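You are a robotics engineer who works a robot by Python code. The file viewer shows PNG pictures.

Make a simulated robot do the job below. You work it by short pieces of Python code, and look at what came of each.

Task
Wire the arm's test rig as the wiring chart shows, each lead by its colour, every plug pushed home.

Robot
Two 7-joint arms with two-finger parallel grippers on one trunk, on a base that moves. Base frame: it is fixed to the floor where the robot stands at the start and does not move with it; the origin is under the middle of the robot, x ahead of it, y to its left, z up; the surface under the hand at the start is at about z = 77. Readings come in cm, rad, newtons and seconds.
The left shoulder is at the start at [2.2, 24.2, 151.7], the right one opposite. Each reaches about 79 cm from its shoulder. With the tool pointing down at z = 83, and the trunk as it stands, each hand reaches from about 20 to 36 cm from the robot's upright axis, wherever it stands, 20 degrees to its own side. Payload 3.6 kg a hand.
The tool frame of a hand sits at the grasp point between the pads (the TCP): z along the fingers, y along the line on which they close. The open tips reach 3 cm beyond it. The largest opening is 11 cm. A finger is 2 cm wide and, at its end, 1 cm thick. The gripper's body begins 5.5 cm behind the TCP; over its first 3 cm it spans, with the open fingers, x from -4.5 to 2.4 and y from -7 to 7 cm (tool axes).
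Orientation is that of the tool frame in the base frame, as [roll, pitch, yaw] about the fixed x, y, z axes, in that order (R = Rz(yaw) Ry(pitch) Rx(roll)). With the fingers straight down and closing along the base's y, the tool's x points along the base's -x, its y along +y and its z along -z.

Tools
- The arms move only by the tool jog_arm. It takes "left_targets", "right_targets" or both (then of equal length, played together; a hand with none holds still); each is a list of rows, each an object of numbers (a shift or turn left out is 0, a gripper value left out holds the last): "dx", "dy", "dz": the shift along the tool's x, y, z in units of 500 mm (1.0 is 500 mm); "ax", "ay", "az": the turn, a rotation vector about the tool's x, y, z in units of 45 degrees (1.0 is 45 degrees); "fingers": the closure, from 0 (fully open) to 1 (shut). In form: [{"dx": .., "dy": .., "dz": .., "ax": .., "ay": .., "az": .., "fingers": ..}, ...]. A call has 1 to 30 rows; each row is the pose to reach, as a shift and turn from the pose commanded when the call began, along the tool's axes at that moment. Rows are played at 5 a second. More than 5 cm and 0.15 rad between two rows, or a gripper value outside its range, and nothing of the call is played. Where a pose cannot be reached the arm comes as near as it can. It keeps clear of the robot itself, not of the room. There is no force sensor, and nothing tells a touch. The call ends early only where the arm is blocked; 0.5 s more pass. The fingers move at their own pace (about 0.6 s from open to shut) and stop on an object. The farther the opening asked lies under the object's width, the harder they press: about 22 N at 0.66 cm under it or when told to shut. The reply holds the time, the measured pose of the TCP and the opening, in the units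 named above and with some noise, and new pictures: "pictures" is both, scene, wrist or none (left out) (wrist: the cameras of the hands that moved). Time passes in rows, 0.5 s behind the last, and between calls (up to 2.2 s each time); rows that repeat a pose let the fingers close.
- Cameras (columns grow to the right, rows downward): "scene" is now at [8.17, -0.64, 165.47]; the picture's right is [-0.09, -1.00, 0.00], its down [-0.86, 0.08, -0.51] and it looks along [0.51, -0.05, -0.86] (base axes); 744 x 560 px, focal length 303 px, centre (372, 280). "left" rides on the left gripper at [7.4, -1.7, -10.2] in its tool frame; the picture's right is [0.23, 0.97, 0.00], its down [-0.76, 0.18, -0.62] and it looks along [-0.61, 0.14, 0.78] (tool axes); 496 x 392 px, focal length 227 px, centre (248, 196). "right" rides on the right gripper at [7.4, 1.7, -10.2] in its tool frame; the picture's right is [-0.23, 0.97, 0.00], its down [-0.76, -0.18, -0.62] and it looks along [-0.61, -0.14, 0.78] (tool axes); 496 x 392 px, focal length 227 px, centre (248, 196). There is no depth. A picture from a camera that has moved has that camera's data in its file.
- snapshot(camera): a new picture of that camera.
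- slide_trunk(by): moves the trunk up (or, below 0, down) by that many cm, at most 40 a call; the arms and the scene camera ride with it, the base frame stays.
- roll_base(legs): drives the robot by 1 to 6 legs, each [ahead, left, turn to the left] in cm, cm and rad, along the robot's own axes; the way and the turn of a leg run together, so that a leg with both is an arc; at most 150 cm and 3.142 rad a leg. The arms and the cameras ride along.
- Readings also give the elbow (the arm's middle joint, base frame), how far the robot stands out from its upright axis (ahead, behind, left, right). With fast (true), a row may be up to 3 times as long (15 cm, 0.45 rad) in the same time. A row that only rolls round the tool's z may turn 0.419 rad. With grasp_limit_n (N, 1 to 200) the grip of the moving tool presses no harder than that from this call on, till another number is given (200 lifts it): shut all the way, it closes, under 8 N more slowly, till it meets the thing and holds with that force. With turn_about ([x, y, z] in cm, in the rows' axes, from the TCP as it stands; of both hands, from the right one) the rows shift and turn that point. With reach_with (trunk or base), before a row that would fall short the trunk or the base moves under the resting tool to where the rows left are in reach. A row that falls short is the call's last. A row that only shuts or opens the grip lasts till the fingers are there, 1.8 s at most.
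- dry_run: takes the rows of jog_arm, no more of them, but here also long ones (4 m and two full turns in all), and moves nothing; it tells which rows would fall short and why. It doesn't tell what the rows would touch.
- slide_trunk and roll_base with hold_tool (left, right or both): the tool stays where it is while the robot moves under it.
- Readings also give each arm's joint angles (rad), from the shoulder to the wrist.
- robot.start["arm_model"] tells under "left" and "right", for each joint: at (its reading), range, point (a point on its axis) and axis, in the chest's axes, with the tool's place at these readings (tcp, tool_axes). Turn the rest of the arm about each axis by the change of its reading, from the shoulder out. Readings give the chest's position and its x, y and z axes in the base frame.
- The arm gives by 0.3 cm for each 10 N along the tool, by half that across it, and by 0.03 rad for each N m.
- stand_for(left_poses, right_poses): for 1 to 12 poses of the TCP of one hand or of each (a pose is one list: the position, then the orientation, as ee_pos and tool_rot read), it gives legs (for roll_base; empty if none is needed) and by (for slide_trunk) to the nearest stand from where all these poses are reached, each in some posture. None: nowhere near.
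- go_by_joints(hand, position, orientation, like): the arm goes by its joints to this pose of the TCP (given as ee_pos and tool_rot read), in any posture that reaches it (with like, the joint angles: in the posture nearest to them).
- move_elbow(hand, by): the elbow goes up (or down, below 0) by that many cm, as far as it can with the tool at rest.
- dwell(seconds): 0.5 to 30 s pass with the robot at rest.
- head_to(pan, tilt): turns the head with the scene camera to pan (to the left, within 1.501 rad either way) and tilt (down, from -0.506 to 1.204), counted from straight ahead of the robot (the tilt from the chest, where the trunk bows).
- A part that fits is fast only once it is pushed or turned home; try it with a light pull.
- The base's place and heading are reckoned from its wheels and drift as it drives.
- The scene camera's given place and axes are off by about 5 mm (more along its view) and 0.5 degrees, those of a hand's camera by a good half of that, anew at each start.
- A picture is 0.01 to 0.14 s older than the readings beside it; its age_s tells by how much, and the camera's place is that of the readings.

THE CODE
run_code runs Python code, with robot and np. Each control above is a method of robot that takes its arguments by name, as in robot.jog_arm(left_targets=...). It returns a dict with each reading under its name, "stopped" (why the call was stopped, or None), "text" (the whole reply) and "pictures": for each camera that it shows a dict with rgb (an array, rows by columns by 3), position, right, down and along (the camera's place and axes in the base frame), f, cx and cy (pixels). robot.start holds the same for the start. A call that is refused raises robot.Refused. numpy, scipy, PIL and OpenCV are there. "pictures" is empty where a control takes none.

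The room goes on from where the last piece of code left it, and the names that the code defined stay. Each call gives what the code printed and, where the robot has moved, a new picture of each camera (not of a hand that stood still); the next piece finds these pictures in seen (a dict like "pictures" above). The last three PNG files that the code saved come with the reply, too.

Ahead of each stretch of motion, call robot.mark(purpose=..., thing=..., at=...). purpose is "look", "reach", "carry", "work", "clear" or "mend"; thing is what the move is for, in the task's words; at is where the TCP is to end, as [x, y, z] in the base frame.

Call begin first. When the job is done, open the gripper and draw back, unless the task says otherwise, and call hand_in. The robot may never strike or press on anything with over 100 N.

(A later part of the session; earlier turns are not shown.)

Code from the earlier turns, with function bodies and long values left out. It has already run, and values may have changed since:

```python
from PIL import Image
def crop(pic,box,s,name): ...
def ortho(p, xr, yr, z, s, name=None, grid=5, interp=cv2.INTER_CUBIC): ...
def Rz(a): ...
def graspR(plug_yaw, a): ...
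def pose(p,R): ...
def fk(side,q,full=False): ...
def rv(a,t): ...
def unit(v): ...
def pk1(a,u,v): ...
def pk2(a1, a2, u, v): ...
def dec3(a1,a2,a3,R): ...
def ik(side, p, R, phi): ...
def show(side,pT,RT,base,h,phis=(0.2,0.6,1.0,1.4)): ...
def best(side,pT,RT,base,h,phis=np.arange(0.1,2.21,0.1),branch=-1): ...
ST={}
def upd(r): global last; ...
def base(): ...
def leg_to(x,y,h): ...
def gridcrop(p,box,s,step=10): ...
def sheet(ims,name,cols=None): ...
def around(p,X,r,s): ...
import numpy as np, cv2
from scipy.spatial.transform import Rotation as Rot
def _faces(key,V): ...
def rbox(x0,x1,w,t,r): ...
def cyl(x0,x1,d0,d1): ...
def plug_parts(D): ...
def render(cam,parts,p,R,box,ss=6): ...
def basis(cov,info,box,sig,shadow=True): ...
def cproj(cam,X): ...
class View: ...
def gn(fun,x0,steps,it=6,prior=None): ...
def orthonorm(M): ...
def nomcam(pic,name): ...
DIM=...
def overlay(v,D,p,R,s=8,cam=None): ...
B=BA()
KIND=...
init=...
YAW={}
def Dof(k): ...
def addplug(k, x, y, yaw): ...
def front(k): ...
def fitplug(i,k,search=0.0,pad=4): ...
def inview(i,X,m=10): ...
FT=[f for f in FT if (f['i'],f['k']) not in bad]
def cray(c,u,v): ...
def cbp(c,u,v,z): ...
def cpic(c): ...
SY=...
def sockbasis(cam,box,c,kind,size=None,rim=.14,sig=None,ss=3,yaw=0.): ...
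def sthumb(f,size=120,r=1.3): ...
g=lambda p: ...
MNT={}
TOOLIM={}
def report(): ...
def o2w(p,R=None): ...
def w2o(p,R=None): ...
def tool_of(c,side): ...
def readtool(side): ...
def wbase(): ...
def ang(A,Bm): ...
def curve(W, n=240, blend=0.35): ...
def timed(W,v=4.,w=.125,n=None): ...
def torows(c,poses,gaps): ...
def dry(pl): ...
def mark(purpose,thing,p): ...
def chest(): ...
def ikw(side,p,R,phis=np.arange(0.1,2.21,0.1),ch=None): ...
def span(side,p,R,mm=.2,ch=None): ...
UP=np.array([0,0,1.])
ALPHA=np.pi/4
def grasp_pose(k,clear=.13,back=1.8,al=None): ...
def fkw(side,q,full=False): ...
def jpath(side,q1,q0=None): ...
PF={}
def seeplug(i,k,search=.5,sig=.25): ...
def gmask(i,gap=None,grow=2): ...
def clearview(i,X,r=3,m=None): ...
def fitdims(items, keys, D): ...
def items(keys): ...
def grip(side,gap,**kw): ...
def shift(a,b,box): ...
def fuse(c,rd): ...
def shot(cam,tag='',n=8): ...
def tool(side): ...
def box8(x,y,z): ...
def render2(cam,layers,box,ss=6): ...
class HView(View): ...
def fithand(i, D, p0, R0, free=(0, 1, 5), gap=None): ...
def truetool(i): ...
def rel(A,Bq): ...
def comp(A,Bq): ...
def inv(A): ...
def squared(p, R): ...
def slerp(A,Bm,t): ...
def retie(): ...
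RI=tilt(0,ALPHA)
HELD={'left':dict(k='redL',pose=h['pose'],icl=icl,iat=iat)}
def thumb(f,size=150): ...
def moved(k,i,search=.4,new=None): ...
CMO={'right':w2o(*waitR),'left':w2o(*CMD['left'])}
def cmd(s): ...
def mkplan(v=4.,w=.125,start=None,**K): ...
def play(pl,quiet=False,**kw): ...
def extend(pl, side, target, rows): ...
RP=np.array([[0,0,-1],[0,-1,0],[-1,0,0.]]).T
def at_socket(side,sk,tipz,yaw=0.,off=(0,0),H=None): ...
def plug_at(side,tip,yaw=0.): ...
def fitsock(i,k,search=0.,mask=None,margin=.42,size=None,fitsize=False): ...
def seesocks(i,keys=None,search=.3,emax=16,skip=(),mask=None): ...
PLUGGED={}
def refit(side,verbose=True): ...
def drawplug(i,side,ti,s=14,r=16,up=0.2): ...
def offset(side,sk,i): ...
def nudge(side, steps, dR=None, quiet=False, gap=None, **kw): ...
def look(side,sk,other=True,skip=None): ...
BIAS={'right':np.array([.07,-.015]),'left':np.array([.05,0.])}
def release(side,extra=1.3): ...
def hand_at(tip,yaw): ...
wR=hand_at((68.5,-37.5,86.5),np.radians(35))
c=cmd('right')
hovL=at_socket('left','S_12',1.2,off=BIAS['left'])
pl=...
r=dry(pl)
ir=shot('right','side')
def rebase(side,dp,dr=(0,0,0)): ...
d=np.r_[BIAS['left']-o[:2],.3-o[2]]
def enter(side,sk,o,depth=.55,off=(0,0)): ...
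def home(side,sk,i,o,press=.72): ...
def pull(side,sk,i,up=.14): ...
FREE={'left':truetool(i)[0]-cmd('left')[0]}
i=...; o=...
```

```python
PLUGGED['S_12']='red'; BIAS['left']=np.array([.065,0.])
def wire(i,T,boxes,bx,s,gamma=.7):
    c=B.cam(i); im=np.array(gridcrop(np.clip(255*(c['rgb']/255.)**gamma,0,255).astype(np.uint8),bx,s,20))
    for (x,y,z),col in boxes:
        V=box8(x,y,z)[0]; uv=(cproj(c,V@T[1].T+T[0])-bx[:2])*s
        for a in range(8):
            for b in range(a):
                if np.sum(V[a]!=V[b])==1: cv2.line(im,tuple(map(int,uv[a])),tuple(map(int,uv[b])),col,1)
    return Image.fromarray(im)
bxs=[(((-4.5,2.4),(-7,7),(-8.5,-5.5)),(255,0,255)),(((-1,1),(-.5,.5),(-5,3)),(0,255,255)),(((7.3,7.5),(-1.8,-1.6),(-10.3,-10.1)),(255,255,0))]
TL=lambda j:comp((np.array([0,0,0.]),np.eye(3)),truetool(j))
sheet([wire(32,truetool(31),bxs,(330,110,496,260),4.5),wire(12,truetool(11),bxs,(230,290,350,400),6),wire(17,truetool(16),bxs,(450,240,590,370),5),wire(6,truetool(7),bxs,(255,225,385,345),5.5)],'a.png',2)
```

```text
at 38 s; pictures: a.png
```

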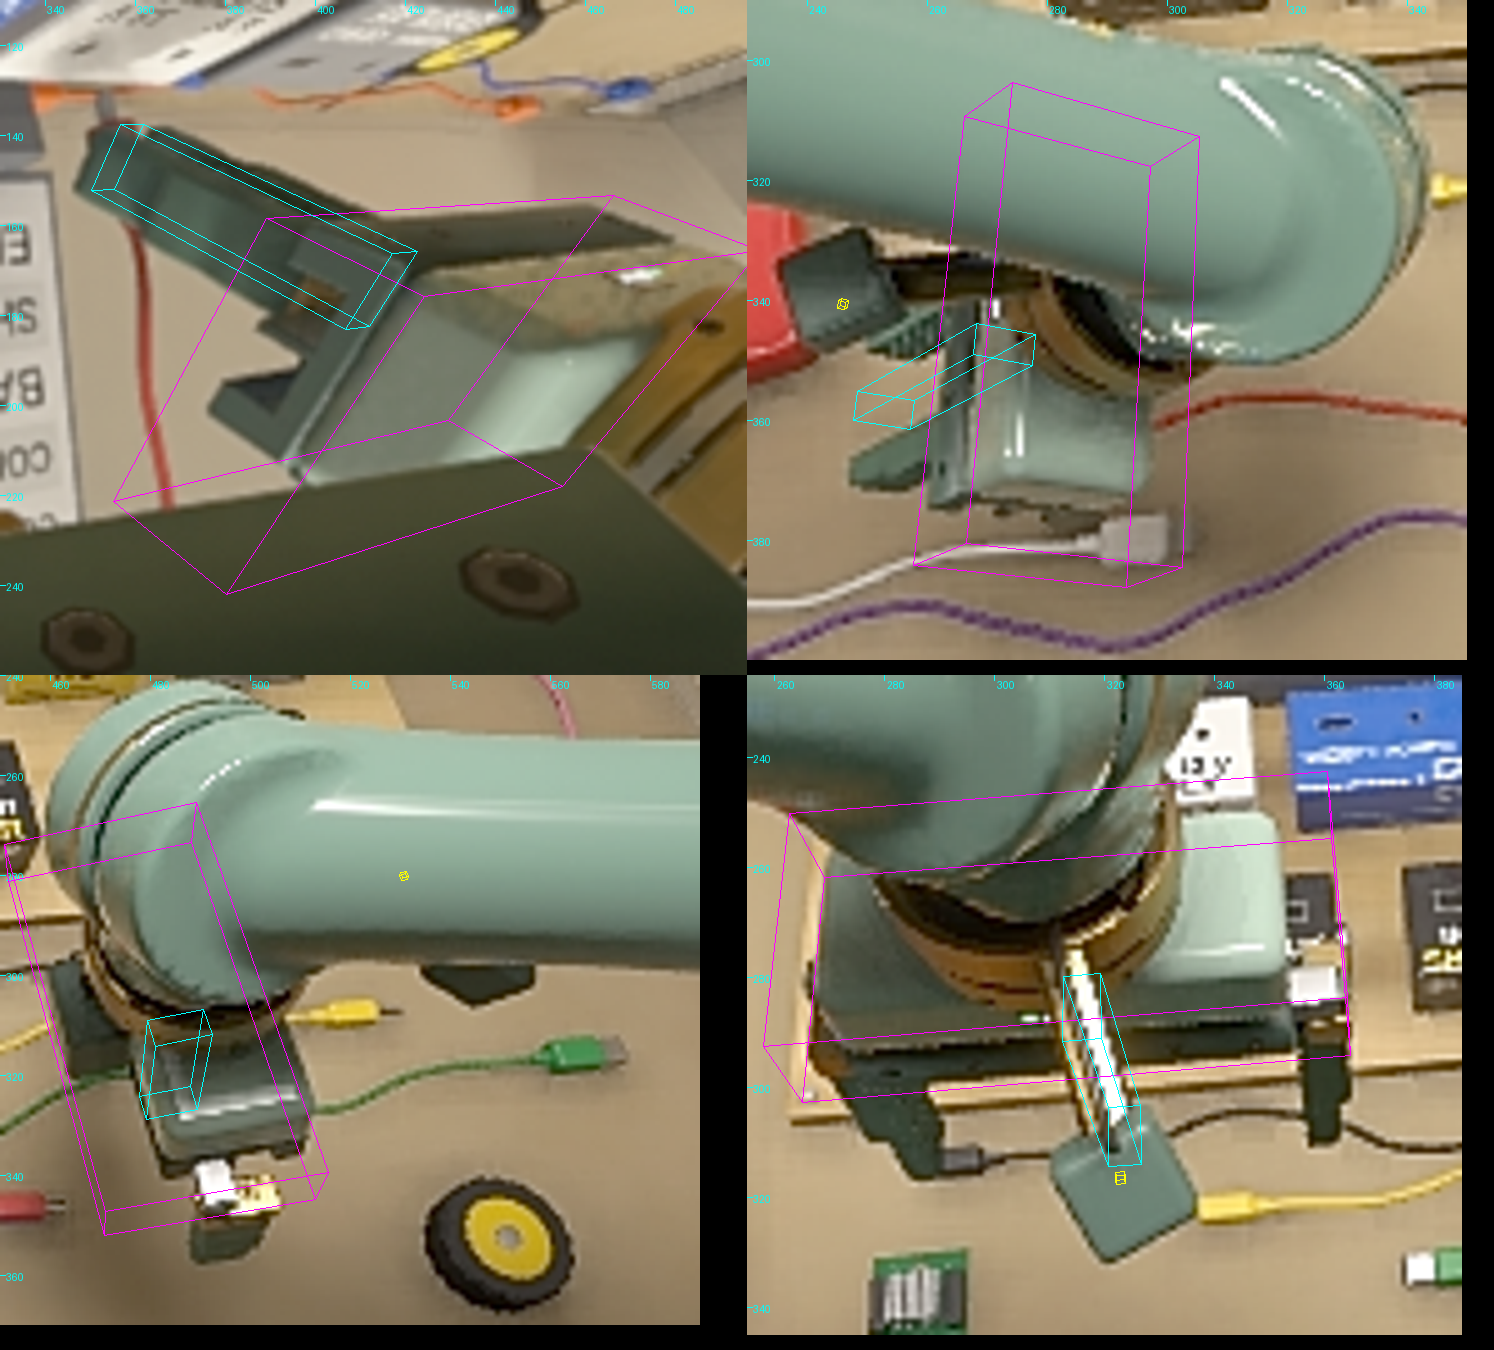

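```python
tc=B.cam(TOOLIM['left']); print([cbp(tc,u,v,-5.5).round(2) for u,v in[(78,213),(400,261)]])
print(B['zt'],B['zb']); print({k:B[k][:2].round(2).tolist() for k in SY})
zb=B['zb'][0]; zt=B['zt'][0]
sheet([ortho(cpic(B.cam(12)),(58,84),(-70,2),zb,22,grid=2),ortho(cpic(B.cam(7)),(45,69),(-70,2),zb,22,grid=2)],'a.png',1)
ortho(cpic(B.cam(12)),(32,95),(-92,50),zt+.4,12,'b.png',grid=5)
sheet([ortho(cpic(B.cam(11)),(44,68),(-12,24),zt+1,22,grid=2),ortho(cpic(B.cam(16)),(44,68),(-72,-36),zt+1,22,grid=2)],'c.png')
```

```text
[array([ 2.12, -5.66, -5.5 ]), array([ 2.16,  5.12, -5.5 ])]
[77.072] [81.855]
{'D_POW': [75.36, -3.82], 'D_VID': [75.33, -7.8], 'S_5': [75.31, -14.08], 'S_12': [75.29, -18.47], 'C_VID': [75.27, -24.74], 'C_POW': [75.25, -28.54], 'C_BUS': [75.24, -32.33], 'C_STOP': [75.23, -36.11], 'C_UA': [75.21, -39.89], 'C_UB': [75.21, -43.68], 'STOP': [75.17, -51.66], 'CAM': [75.13, -61.12], 'E_IN': [64.98, -6.03], 'E_OUT': [64.98, -10.44], 'B_IN': [64.94, -17.52], 'B_OUT': [64.92, -21.91], 'H_IN': [64.89, -29.0], 'H_OUT': [64.88, -33.39], 'G_IN': [64.85, -40.47], 'G_OUT': [64.83, -44.85], 'JOG': [64.8, -55.11]}
at 38 s; pictures: a.png, b.png, c.png
```

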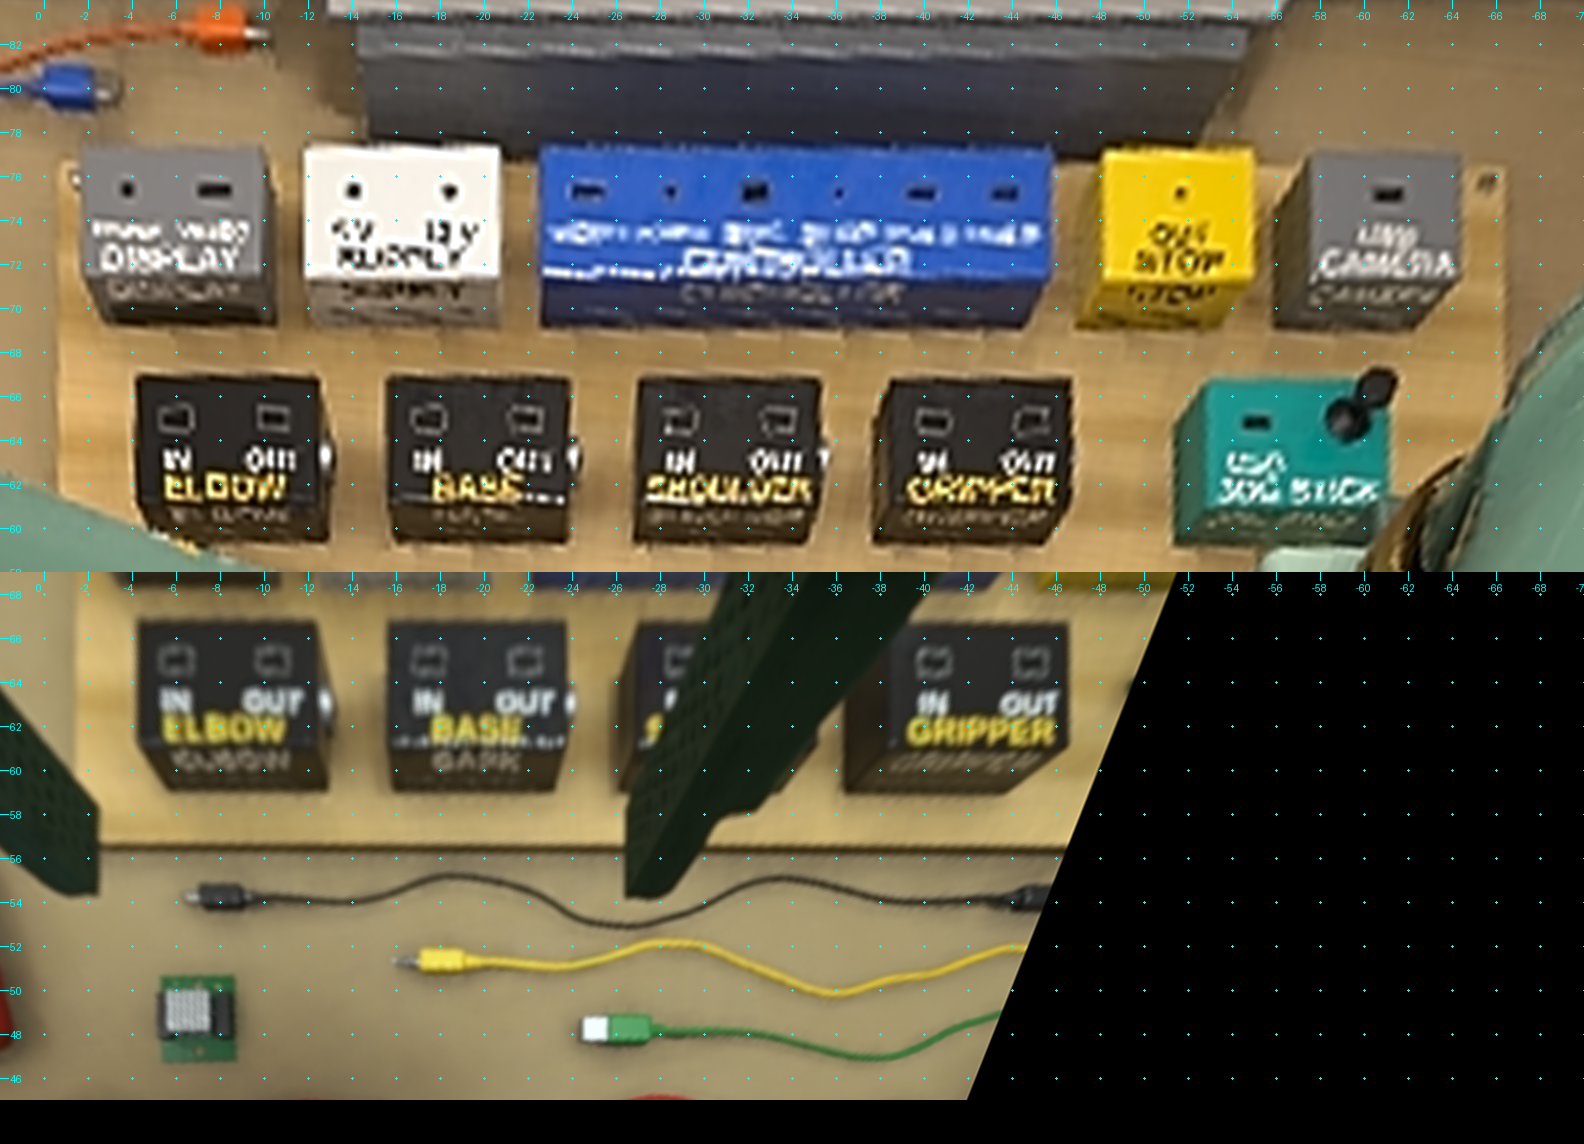

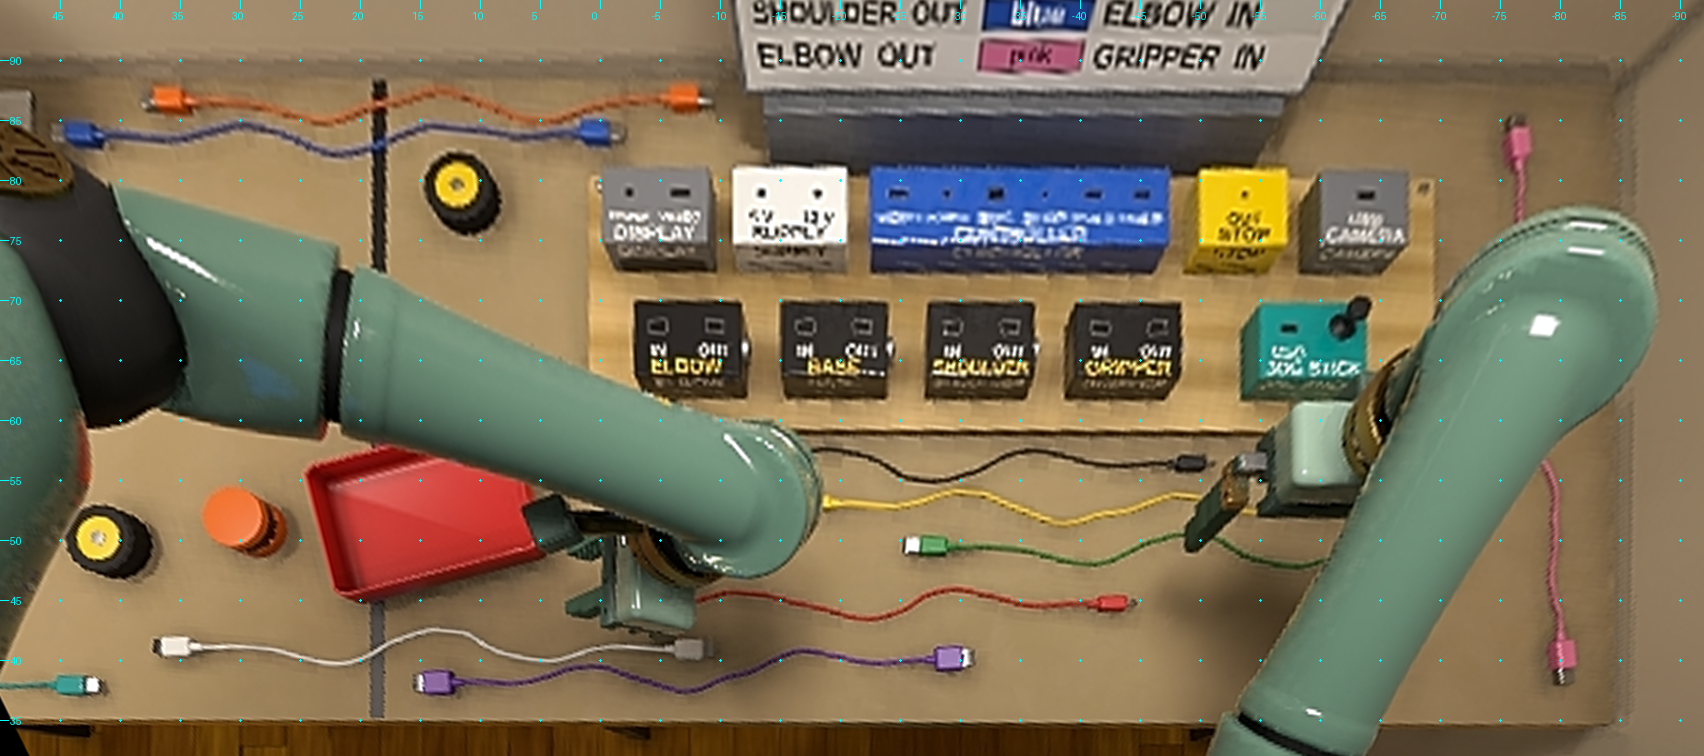

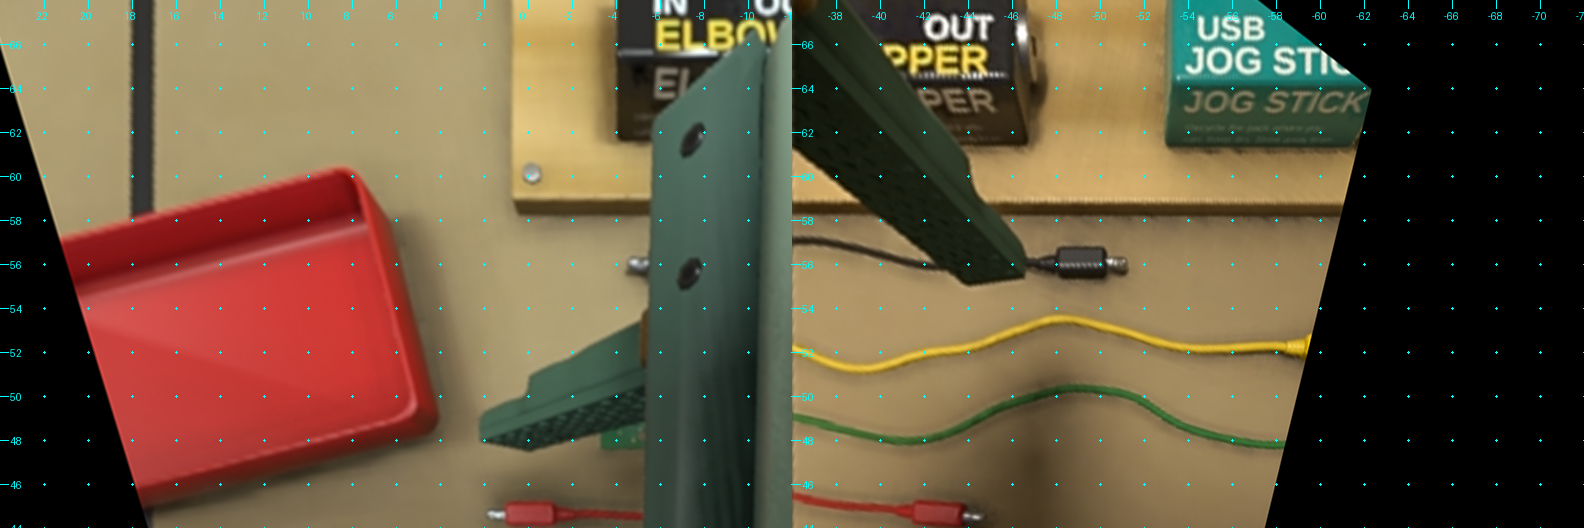

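```python
OBST={'table':((35,89),(-85,200),(70,77.07)),'board':((58.75,79.6),(-66.6,.7),(77,78.3)),'backwall':((88.6,120),(-120,200),(0,200)),'rightwall':((-100,120),(-120,-85.2),(0,200)),
'stand':((79.8,89),(-57,-13.5),(77,86)),'chart1':((81.5,89),(-58,-12),(86,97)),'chart2':((84.5,89),(-58,-12),(97,115)),'stick':((63.8,65.8),(-60.1,-58.1),(81,85.5)),'pcb':((47.7,52.4),(-7.6,-3.2),(77,78.6)),
'tray':((44.5,60),(4.2,24),(77,80.2)),'cap':((47.5,54),(26,32),(77,82)),'wheel1':((46,53),(37,44),(77,80)),'wheel2':((75,81.5),(8,14.5),(77,80)),'wheel3':((37.5,44.5),(-67.5,-60.5),(77,80))}
for n_,y in dict(E=(-13.2,-4.1),Bs=(-24.6,-15.6),H=(-36.1,-27),G=(-47.5,-38.5),J=(-61.2,-52.9)).items(): OBST['box'+n_]=((61.1,66.9),y,(77,81.87))
for n_,y in dict(D=(-9.9,-1.7),S=(-20.8,-11.8),C=(-45.8,-22.6),ST=(-55.2,-48.1),CA=(-64.6,-57.5)).items(): OBST['box'+n_]=((71.45,77.3),y,(77,81.87))
def gridpts(x,y,z,d=.7):
    g=[np.linspace(a,b,max(2,int(np.ceil((b-a)/d))+1)) for a,b in(x,y,z)]; P=np.stack(np.meshgrid(*g,indexing='ij'),-1).reshape(-1,3)
    on=np.zeros(len(P),bool)
    for j,(a,b) in enumerate((x,y,z)): on|=np.isclose(P[:,j],a)|np.isclose(P[:,j],b)
    return P[on]
_body=gridpts((-4.5,2.4),(-5.5,5.5),(-11,-5.5),1.)
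def gparts(side,gap,held=False):
    g=gap/2; P={'body':(_body,0),'wrist':(np.array([[0,0,-19.]]),5.6),'flange':(np.array([[0,0,-13.]]),4.),'cam':((MNT[side][0]-MNT[side][1][:,2]*.8)[None],2.1)}
    F=[gridpts((-.97,.97),sorted((s*g,s*(g+1.05))),(.5,2.98),.5) for s in(1,-1)]+[gridpts((-1.05,1.05),sorted((s*g,s*(g+1.7))),(-5.5,.6)) for s in(1,-1)]; P['fing']=(np.vstack(F),0)
    if held:
        D=Dof(HELD[side]['k']); p,R=HELD[side]['pose']; P['plug']=(np.vstack([gridpts((-D['L'],0),(-D['W']/2,D['W']/2),(-D['T']/2,D['T']/2)),[[D['nl'],0,0]]])@R.T+p,0)
    return P
def obstacles():
    O=dict(OBST)
    for sk,col in PLUGGED.items():
        D=DIM[KIND[col]]; x,y,z=B[sk]; O['plug'+sk]=((x-D['T']/2,x+D['T']/2),(y-D['W']/2,y+D['W']/2),(z,z+D['L']+.9))
    return O
def clearance(side,poses,gap,held=False,lim=1.0,skip=()):
    O=obstacles(); P=gparts(side,gap,held); res={}
    for n,(p,R) in enumerate(poses):
        for pn,(X,r) in P.items():
            W=X@R.T+p; lo,hi=W.min(0),W.max(0)
            for on,b in O.items():
                if on in skip: continue
                b=np.array(b)
                if np.any(lo-b[:,1]>lim+r) or np.any(b[:,0]-hi>lim+r): continue
                q=np.maximum(b[:,0]-W,W-b[:,1]); d=(np.linalg.norm(np.maximum(q,0),axis=1)+np.minimum(q.max(1),0)).min()-r
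                if d<lim and d<res.get((pn,on),(9,))[0]: res[(pn,on)]=(round(float(d),2),n)
    return res
def check(pl,gaps={},held=(),lim=1.0):
    for s,o in pl.items():
        g=gaps.get(s,ST[s+'_finger_gap']); print(' ',s,'clear',clearance(s,o['poses'],g,s in held,lim),'span',span(s,*o['poses'][-1]))
    if len(pl)==2 or True:
        n=len(next(iter(pl.values()))['poses']); A={s:(pl[s]['poses'] if s in pl else [cmd(s)]*n) for s in('left','right')}; dm=99
        PP={s:gparts(s,3.) for s in A}
        for a,b in zip(A['left'],A['right']):
            for (X,r) in PP['left'].values():
                for (Y,q) in PP['right'].values():
                    U=X[::7]@a[1].T+a[0]; V=Y[::7]@b[1].T+b[0]; dm=min(dm,np.linalg.norm(U[:,None]-V[None],axis=2).min()-r-q)
        print('  hands apart',round(dm,1))
    return 'every row' in dry(pl)['text']
def grasp_pose(k,clear=-.08,back=1.8,al=None,dyaw=0.):
    al=al or ALPHA; D=Dof(k); a=Rz(YAW[k]+dyaw)[:,0]; R=graspR(YAW[k]+dyaw,al); corner=B[k]+a*(D['L']/2-back); corner[2]=B['zt'][0]+clear
    return corner-R@[-1.,0,3.],R
def wait_pose(k,dyaw=0.,out=4,up=10):
    g=grasp_pose(k,dyaw=dyaw); return g[0]+Rz(YAW[k])[:,0]*out+up*UP,graspR(YAW[k]+dyaw,np.radians(15))
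for k in('blackL','blackR'): YAW[k]=float(np.median([f['x'][2] for f in FT+list(PF.values()) if f['k']==k and f['e']<9 and f['pxcm']>5])); print(k,B[k],YAW[k])
gR=grasp_pose('blackR',dyaw=.2); gL=grasp_pose('blackL',dyaw=-.2); wL=wait_pose('blackL',-.2); c=cmd('left'); cr=cmd('right')
pl=mkplan(left=[(c[0]-4.5*c[1][:,2]+[0,0,.5],c[1]),wL],right=[(np.array([60,-45,91.]),slerp(cr[1],gR[1],.55)),(gR[0]+5*UP,gR[1]),(gR[0]+.6*UP,gR[1])],gr=2.6,el=6); extend(pl,'right',gR,[.65,1])
check(pl,{'left':2.4,'right':2.6}); print(clearance('left',[gL],2.6),span('left',*gL))
```

```text
blackL [56.299 -6.672 77.616] 1.56600101949467
blackR [ 56.216 -49.133  77.618] -1.5671263423356863
  left clear {('fing', 'plugS_12'): (0.54, 0)} span 0.1-2.2
  right clear {('fing', 'board'): (0.13, 27), ('fing', 'table'): (-0.04, 27)} span 0.1-2.1
  hands apart 11.6
28 rows: every row is in reach
{('fing', 'table'): (-0.04, 0), ('fing', 'board'): (0.07, 0), ('fing', 'pcb'): (0.83, 0)} 0.2-2.1
at 38 s; pictures: scene
```

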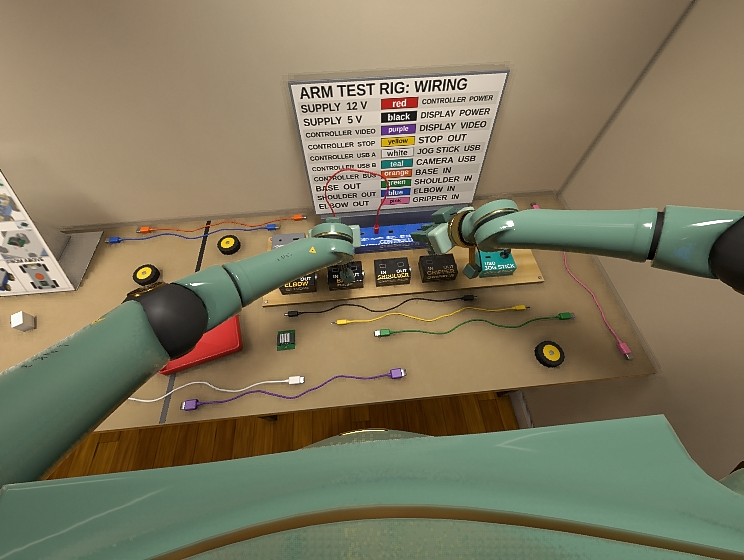

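```python
mark('clear','red lead in SUPPLY 12 V',wL[0]); release('left'); c=cmd('left')
gR=grasp_pose('blackR',dyaw=.2); gR=(gR[0]+[-.1,0,0],gR[1])
pl=mkplan(left=[(c[0]-4.5*c[1][:,2]+[0,0,.5],c[1]),wL],right=[(np.array([60,-45,91.]),slerp(cr[1],gR[1],.55)),(gR[0]+5.5*UP,gR[1]),(gR[0]+2*UP,gR[1])],gr=2.35,el=4)
assert check(pl,{'left':2.4,'right':2.4})
mark('reach','black lead, right plug',gR[0]); play(pl)
ir=shot('right'); il=shot('left'); f=seeplug(ir,'blackR',.2); f2=seeplug(il,'blackL',.2); fs=seesocks(ir)+seesocks(il); B.solve(it=3)
print(truetool(ir)[0]-cmd('right')[0],truetool(il)[0]-cmd('left')[0])
sheet([thumb(f,300),thumb(f2,300)],'a.png')
```

```text
gap 2.4
  left clear {('fing', 'plugS_12'): (0.54, 0)} span 0.1-2.2
  right clear {('fing', 'board'): (0.92, 23)} span 0.1-2.1
  hands apart 11.6
24 rows: every row is in reach
left at [55.94 -4.86 89.79] err [ 0.04 -0.16 -0.03] [ 0.001 -0.005  0.002] gap 2.4 q [ 1.25  0.51 -1.75  1.67  1.6  -1.79  0.07] elb [ 44.  15. 118.] t 44.2
right at [ 55.62 -46.96  81.98] err [-0.07  0.14  0.16] [ 0.003  0.002 -0.   ] gap 2.39 q [ 1.22  0.3  -2.15  1.34  1.5  -1.88  0.24] elb [ 44. -53. 115.] t 44.2
37 blackR fit-pred [0.01 0.02] yaw -1.582 e 7.4
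38 blackL fit-pred [-0.02 -0.04] yaw 1.577 e 3.7
BA obs 341 median px 0.085 bad []
[-0.065  0.115  0.137] [ 0.073 -0.137 -0.045]
at 44 s; pictures: scene, right, left, a.png
```

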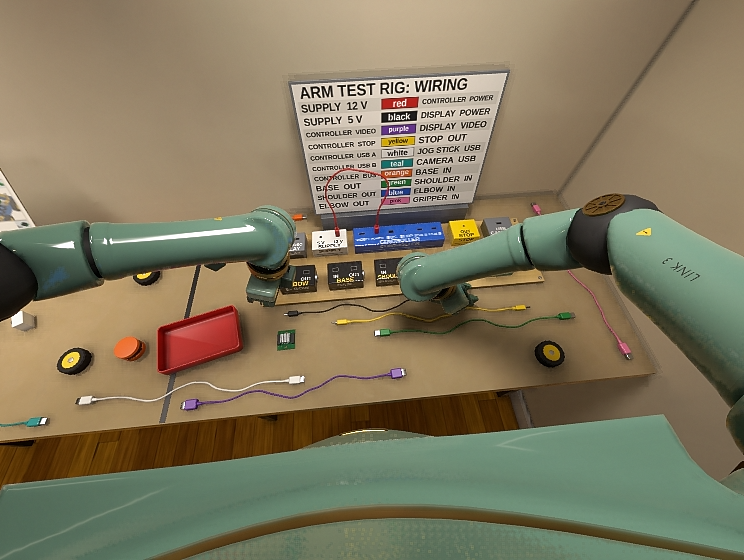

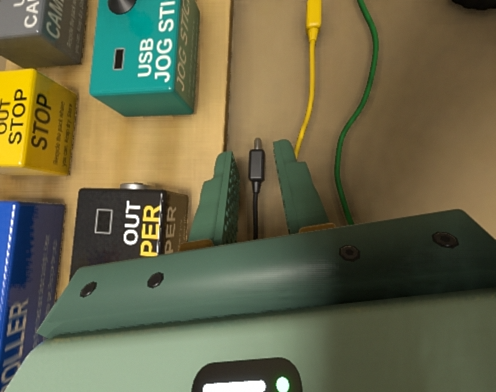

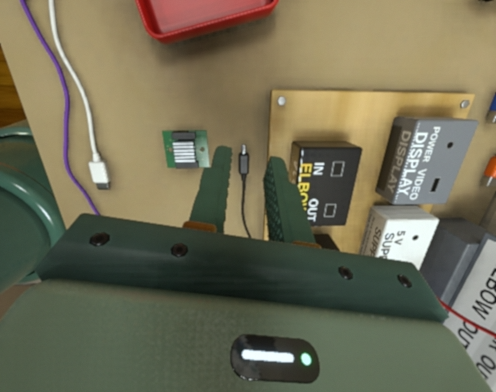

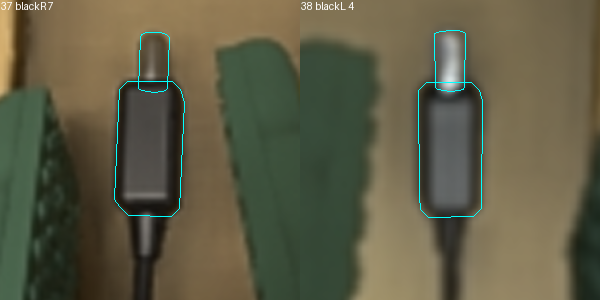

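```python
def descend(side,k,g,i=None,**kw):
    e=(truetool(i)[0]-cmd(side)[0]) if i is not None else np.array([0,0,.08]); t=(g[0]-e*[.7,.7,1],g[1])
    pl=mkplan(**{side:[(t[0]+.6*UP,t[1])]},v=2.5); extend(pl,side,t,[.65,1]); play(pl,True); return arrived(side,k)
def arrived(side,k):
    iat=shot(side,'at '+k); f=seeplug(iat,k,.2,sig=.2); seesocks(iat); m=gmask(iat)
    for q in LYING:
        if q!=k and clearview(iat,B[q],14,m):
            g=fitplug(iat,q); 
            if np.abs(g['x'][:2]-B[q][:2]).max()<.2 and g['e']<10: B.obs[(iat,q)]=(*g['uv'],.35)
    B.solve(it=3,cov=False,verbose=False); YAW[k]=f['x'][2]; p,R=truetool(iat)
    print('tip over table',((p+R@[-B['fing'][0],0,B['fing'][2]])[2]-B['zt'][0]).round(3),'true-cmd',(p-cmd(side)[0]).round(2),'plug in tool',(R.T@(front(k)-p)).round(2)); return iat
def take(side,k,iat):
    grip(side,0); icl=shot(side,'closed '+k); HELD[side]=dict(k=k,iat=iat,icl=icl); refit(side)
    if k in LYING: LYING.remove(k)
    h=HELD[side]['fit']; return overlay(h['v'],h['D'],*h['pose'],s=7)
def squared(p,R,D=None):
    y=np.array([0,np.sign(R[1,1]),0.]); z=unit(R[:,2]*[1,0,1]); Q=np.array([np.cross(y,z),y,z]).T; c=p-R[:,0]*1.6
    return c*[1,0,1]+Q[:,0]*1.6,Q
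LYING=[k for k in init if not k.startswith('red')]
iat=descend('right','blackR',gR,ir)
take('right','blackR',iat).save('a.png')
```

```text
39 blackR fit-pred [ 0.07 -0.01] yaw -1.579 e 5.9
tip over table 0.125 true-cmd [0.05 0.12 0.28] plug in tool [0.62 0.21 3.95]
right gap 1.09 t 45.7
right blackR tip clearance at grasp 0.125 H [0.764 0.022 4.09 ] fit [ 0.166 -0.022 -0.011] depth -2.351 axial 3.433
at 46 s; pictures: scene, right, a.png
```

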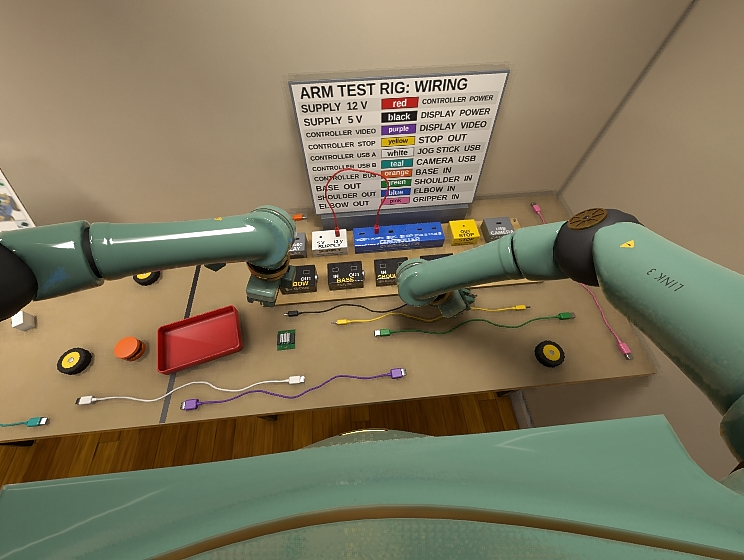

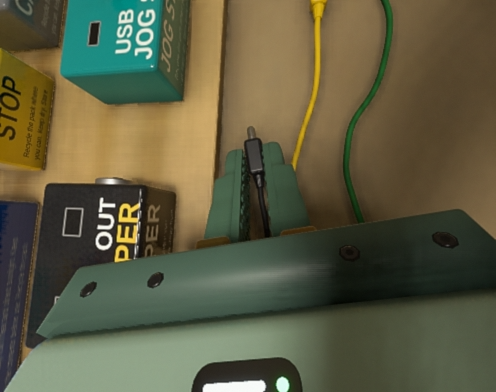

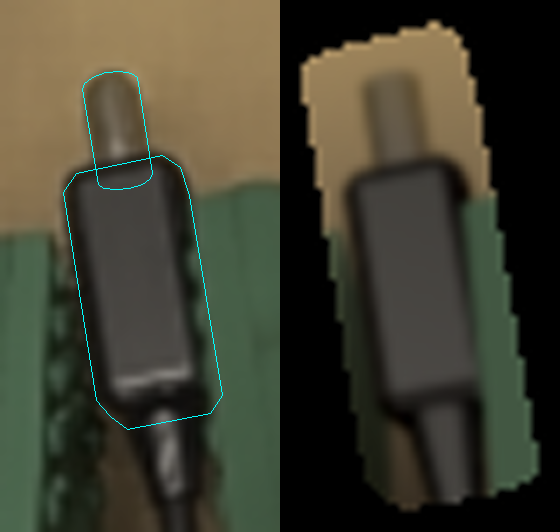

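```python
def seeothers(i,k=None,sig=.35):
    m=gmask(i); n=0
    for q in LYING:
        if q!=k and clearview(i,B[q],12,m):
            g=fitplug(i,q)
            if np.abs(g['x'][:2]-B[q][:2]).max()<.25 and g['e']<10: B.obs[(i,q)]=(*g['uv'],sig); n+=1
    return n
def tipz(i):
    p,R=truetool(i); return (p+R@[-B['fing'][0],0,B['fing'][2]])[2]-B['zt'][0]
icl=HELD['right']['icl']; fs=seesocks(icl); seeothers(icl); B.solve()
for j in(iat,icl): print(j,[k[1] for k in B.obs if k[0]==j],tipz(j).round(3),B.sd(('im',j))[:3],truetool(j)[0])
print([tipz(j).round(3) for j in(13,18)])
for box in[(70,10,130,90),(40,190,130,260),(0,70,50,160),(290,0,400,60)]: print(shift(B.im[iat]['rgb'],B.im[icl]['rgb'],box))
crop(B.im[iat],(190,100,350,240),6,'a.png')
```

```text
BA obs 346 median px 0.084 bad []
39 ['blackR', 'G_OUT', 'JOG'] 0.114 [0.031 0.031 0.032] [ 55.792 -47.065  79.947]
40 ['G_OUT', 'JOG'] 0.023 [0.032 0.032 0.034] [ 55.744 -47.014  79.852]
[np.float64(-0.097), np.float64(-0.042)]
(array([-1.63, -1.92], dtype=float32), 0.997)
(array([-2.34, -1.27], dtype=float32), 0.99)
(array([-1.96, -1.56], dtype=float32), 0.99)
(array([-0.66, -1.23], dtype=float32), 0.98)
at 46 s; pictures: a.png
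```

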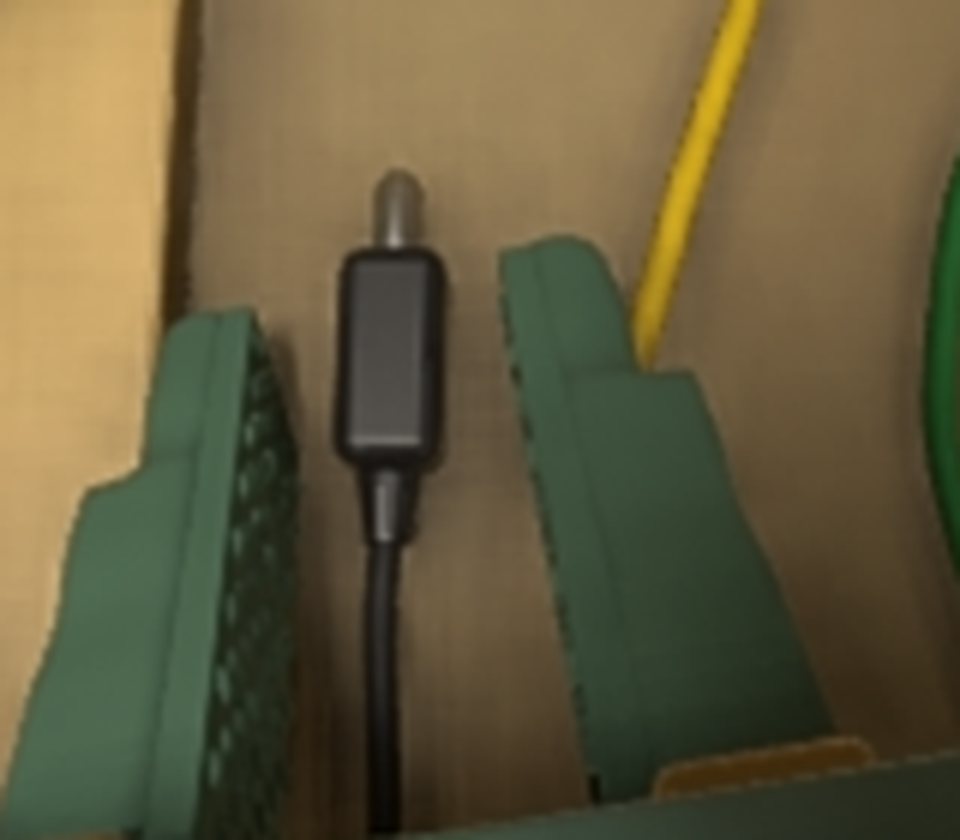

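```python
TIP0={'right':-.03,'left':-.09}
def refit(side,verbose=True,wv=.5):
    h=HELD[side]; k=h['k']; D=Dof(k); T=truetool(h['icl']); p,R=squared(*rel(T,(front(k),Rz(YAW[k]))))
    tz=wv*tipz(h['icl'])+(1-wv)*TIP0[side]; corner=np.array([-B['fing'][0],0,B['fing'][2]])
    p=p+R[:,2]*(D['T']/2-tz+h.get('dd',0)-(p-corner)@R[:,2])
    f=fithand(h['icl'],D,p,R); h['pose']=f['pose']; h['fit']=f; p,R=f['pose']
    if verbose: print(side,k,'tipz',tipz(h['iat']).round(3),tipz(h['icl']).round(3),'fit',f['y'].round(3),'e',f['e'].round(1),'y',p[1].round(3),'skew',R[1,0].round(3),'depth',(p@R[:,2]).round(3),'axial',(p@R[:,0]).round(3))
def take(side,k,iat):
    grip(side,0); icl=shot(side,'closed '+k); seesocks(icl); seeothers(icl,k); B.solve(it=3,cov=False,verbose=False); HELD[side]=dict(k=k,iat=iat,icl=icl); refit(side)
    if k in LYING: LYING.remove(k)
    h=HELD[side]['fit']; return overlay(h['v'],h['D'],*h['pose'],s=7)
refit('right')
def lift1(side,dx=0.,inward=3.,up=8.):
    c=cmd(side); sg=1 if side=='right' else -1
    return [(c[0]+[-.2,.2*sg,3],c[1]),(c[0]+[dx,inward*sg,up],slerp(c[1],RI,.5))]
gL=grasp_pose('blackL',dyaw=-.2); gL=(gL[0]+[-.1,0,0],gL[1])
pl=mkplan(right=lift1('right',-1.5,2.5,8.5),left=[(gL[0]+5.5*UP,gL[1]),(gL[0]+2*UP,gL[1])],dl=4,v=3.)
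assert check(pl,{'right':1.1},held=('right',))
mark('reach','black lead, left plug',gL[0]); play(pl)
il=shot('left'); f=fitplug(il,'blackL',.8); print(f['x'],B['blackL'],YAW['blackL'],f['e']); seesocks(il); B.solve(it=3)
thumb(f,300).save('a.png')
```

```text
right blackR tipz 0.114 0.023 fit [ 0.07  -0.03  -0.009] e 5.2 y 0.03 skew 0.009 depth -2.216 axial 3.395
  left clear {('fing', 'board'): (0.86, 11)} span 0.2-2.1
  right clear {('fing', 'table'): (0.56, 0), ('plug', 'table'): (0.58, 0)} span 0.1-2.1
  hands apart 8.1
12 rows: every row is in reach
left at [55.72 -8.75 81.91] err [-0.07 -0.02  0.1 ] [0.002 0.001 0.001] gap 2.4 q [ 1.1  -0.01 -2.01  1.04  1.61 -2.07  0.3 ] elb [ 44.  -0. 113.] t 48.6
right at [ 54.21 -44.66  88.27] err [-0.03  0.02  0.09] [ 0.002  0.    -0.   ] gap 1.09 q [ 1.27  0.72 -1.93  1.9   1.18 -1.58  1.05] elb [ 41. -64. 119.] t 48.6
[56.286 -6.7    1.589] [56.308 -6.687 77.609] 1.56600101949467 6.21593725513678
BA obs 348 median px 0.084 bad []
at 49 s; pictures: scene, right, left, a.png
```

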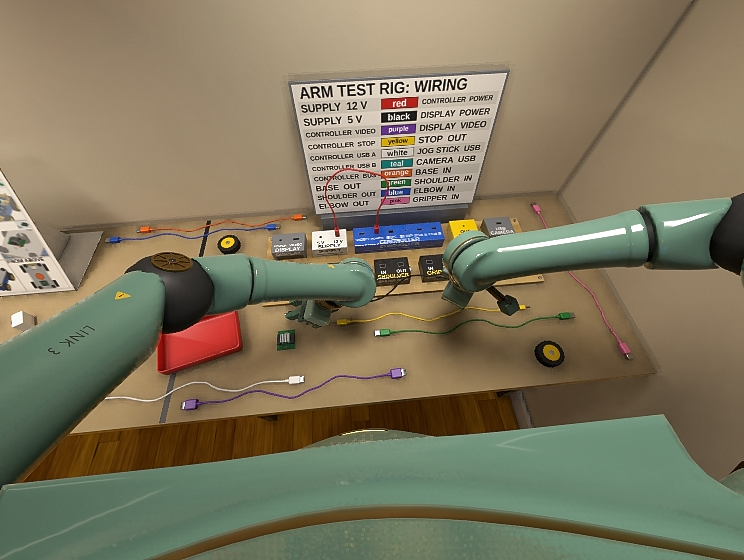

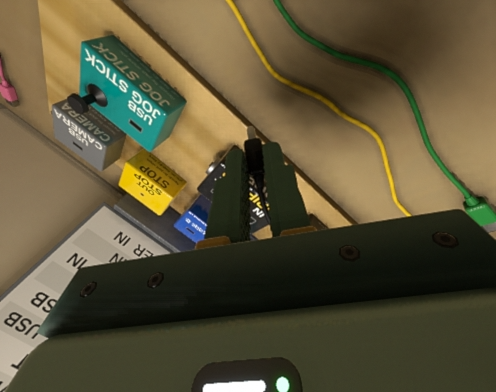

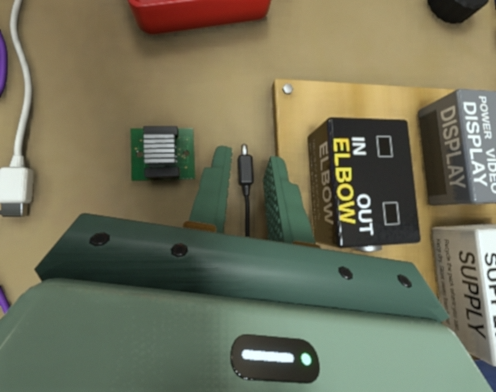

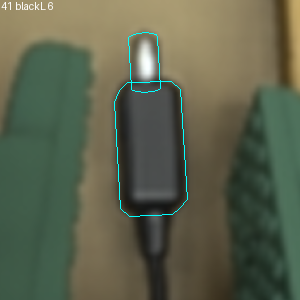

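```python
gL=grasp_pose('blackL',dyaw=-.2,clear=-.2); gL=(gL[0]+[-.08,0,0],gL[1])
iat=descend('left','blackL',gL,il)
take('left','blackL',iat).save('a.png')
print(truetool(HELD['left']['icl'])[0]-cmd('left')[0])
c0,C0=chest()
for yb in(-21.4,-14,-9):
    ch=(c0+[1.5*(yb>-21),yb+21.4,0],C0); print(yb,[span(s,*at_socket(s,sk,-.95,yaw=y),ch=ch) for s,sk,y in(('left','D_POW',0),('right','S_5',0),('right','S_5',.35),('right','S_5',.6))],
      np.linalg.norm(at_socket('right','S_5',-.95)[0]-19*RI[:,2]-(ch[0]+C0@[1.95,-24.17,0])))
```

```text
42 blackL fit-pred [-0.04 -0.07] yaw 1.584 e 5.3
tip over table -0.028 true-cmd [0.04 0.05 0.23] plug in tool [ 0.64 -0.23  3.78]
left gap 1.11 t 50.0
left blackL tipz -0.026 0.006 fit [ 0.116 -0.025 -0.   ] e 5.0 y 0.025 skew 0.0 depth -2.197 axial 3.349
[ 0.064 -0.02   0.272]
-21.4 ['0.1-2.2', '-', '-', '0.6-2.1'] 61.2298462375765
-14 ['0.1-2.2', '0.3-2.1', '0.1-2.2', '0.1-2.2'] 56.65055400410081
-9 ['0.1-2.2', '0.1-2.2', '0.1-2.2', '0.1-2.2'] 54.68799089058612
at 50 s; pictures: scene, left, a.png
```

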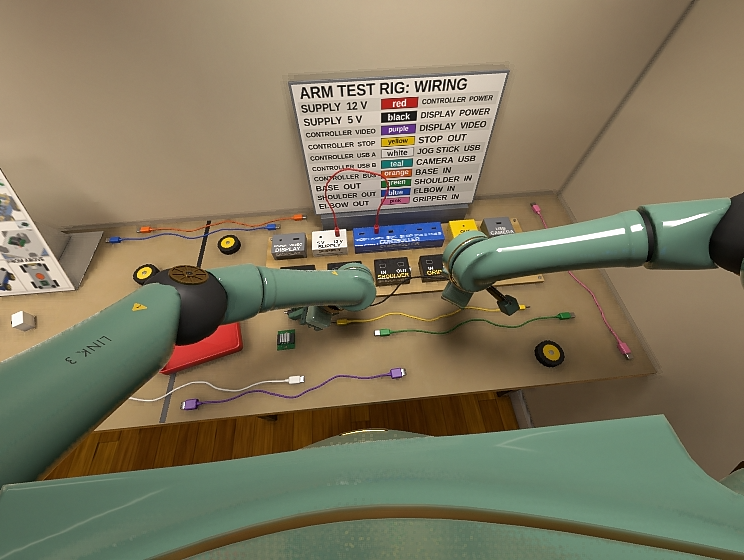

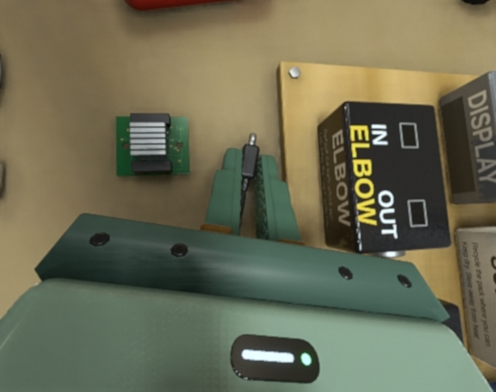

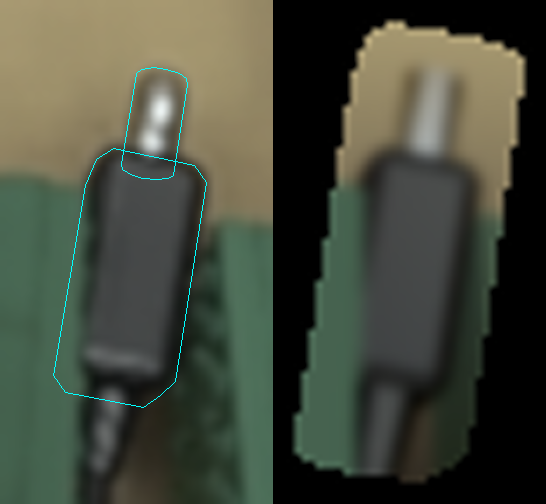

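```python
sheet([ortho(cpic(B.cam(j)),(10,45),(-50,10),74,9,grid=5) for j in(11,13,16,18,38,12)],'a.png',3)
def tri(obs):
    A=np.zeros((3,3)); b=np.zeros(3)
    for j,u,v in obs:
        c=B.cam(j); d=unit(cray(c,u,v)); M=np.eye(3)-np.outer(d,d); A+=M; b+=M@c['p']
    return np.linalg.solve(A,b)
crop(B.im[3],(0,310,744,450),2.5,'b.png')
print('leg foot',cbp(B.cam(0),339,381,0),cbp(B.cam(3),335,377,0),cbp(B.cam(5),365,58,0),'left',cbp(B.cam(0),157,371,0),cbp(B.cam(3),125,367,0),'right',cbp(B.cam(5),113,86,0))
```

```text
leg foot [43.774 19.573  0.   ] [43.701 19.348  0.   ] [44.946 17.574  0.   ] left [ 45.786 118.574   0.   ] [ 45.031 119.063   0.   ] right [ 44.466 -81.632   0.   ]
at 50 s; pictures: a.png, b.png
```

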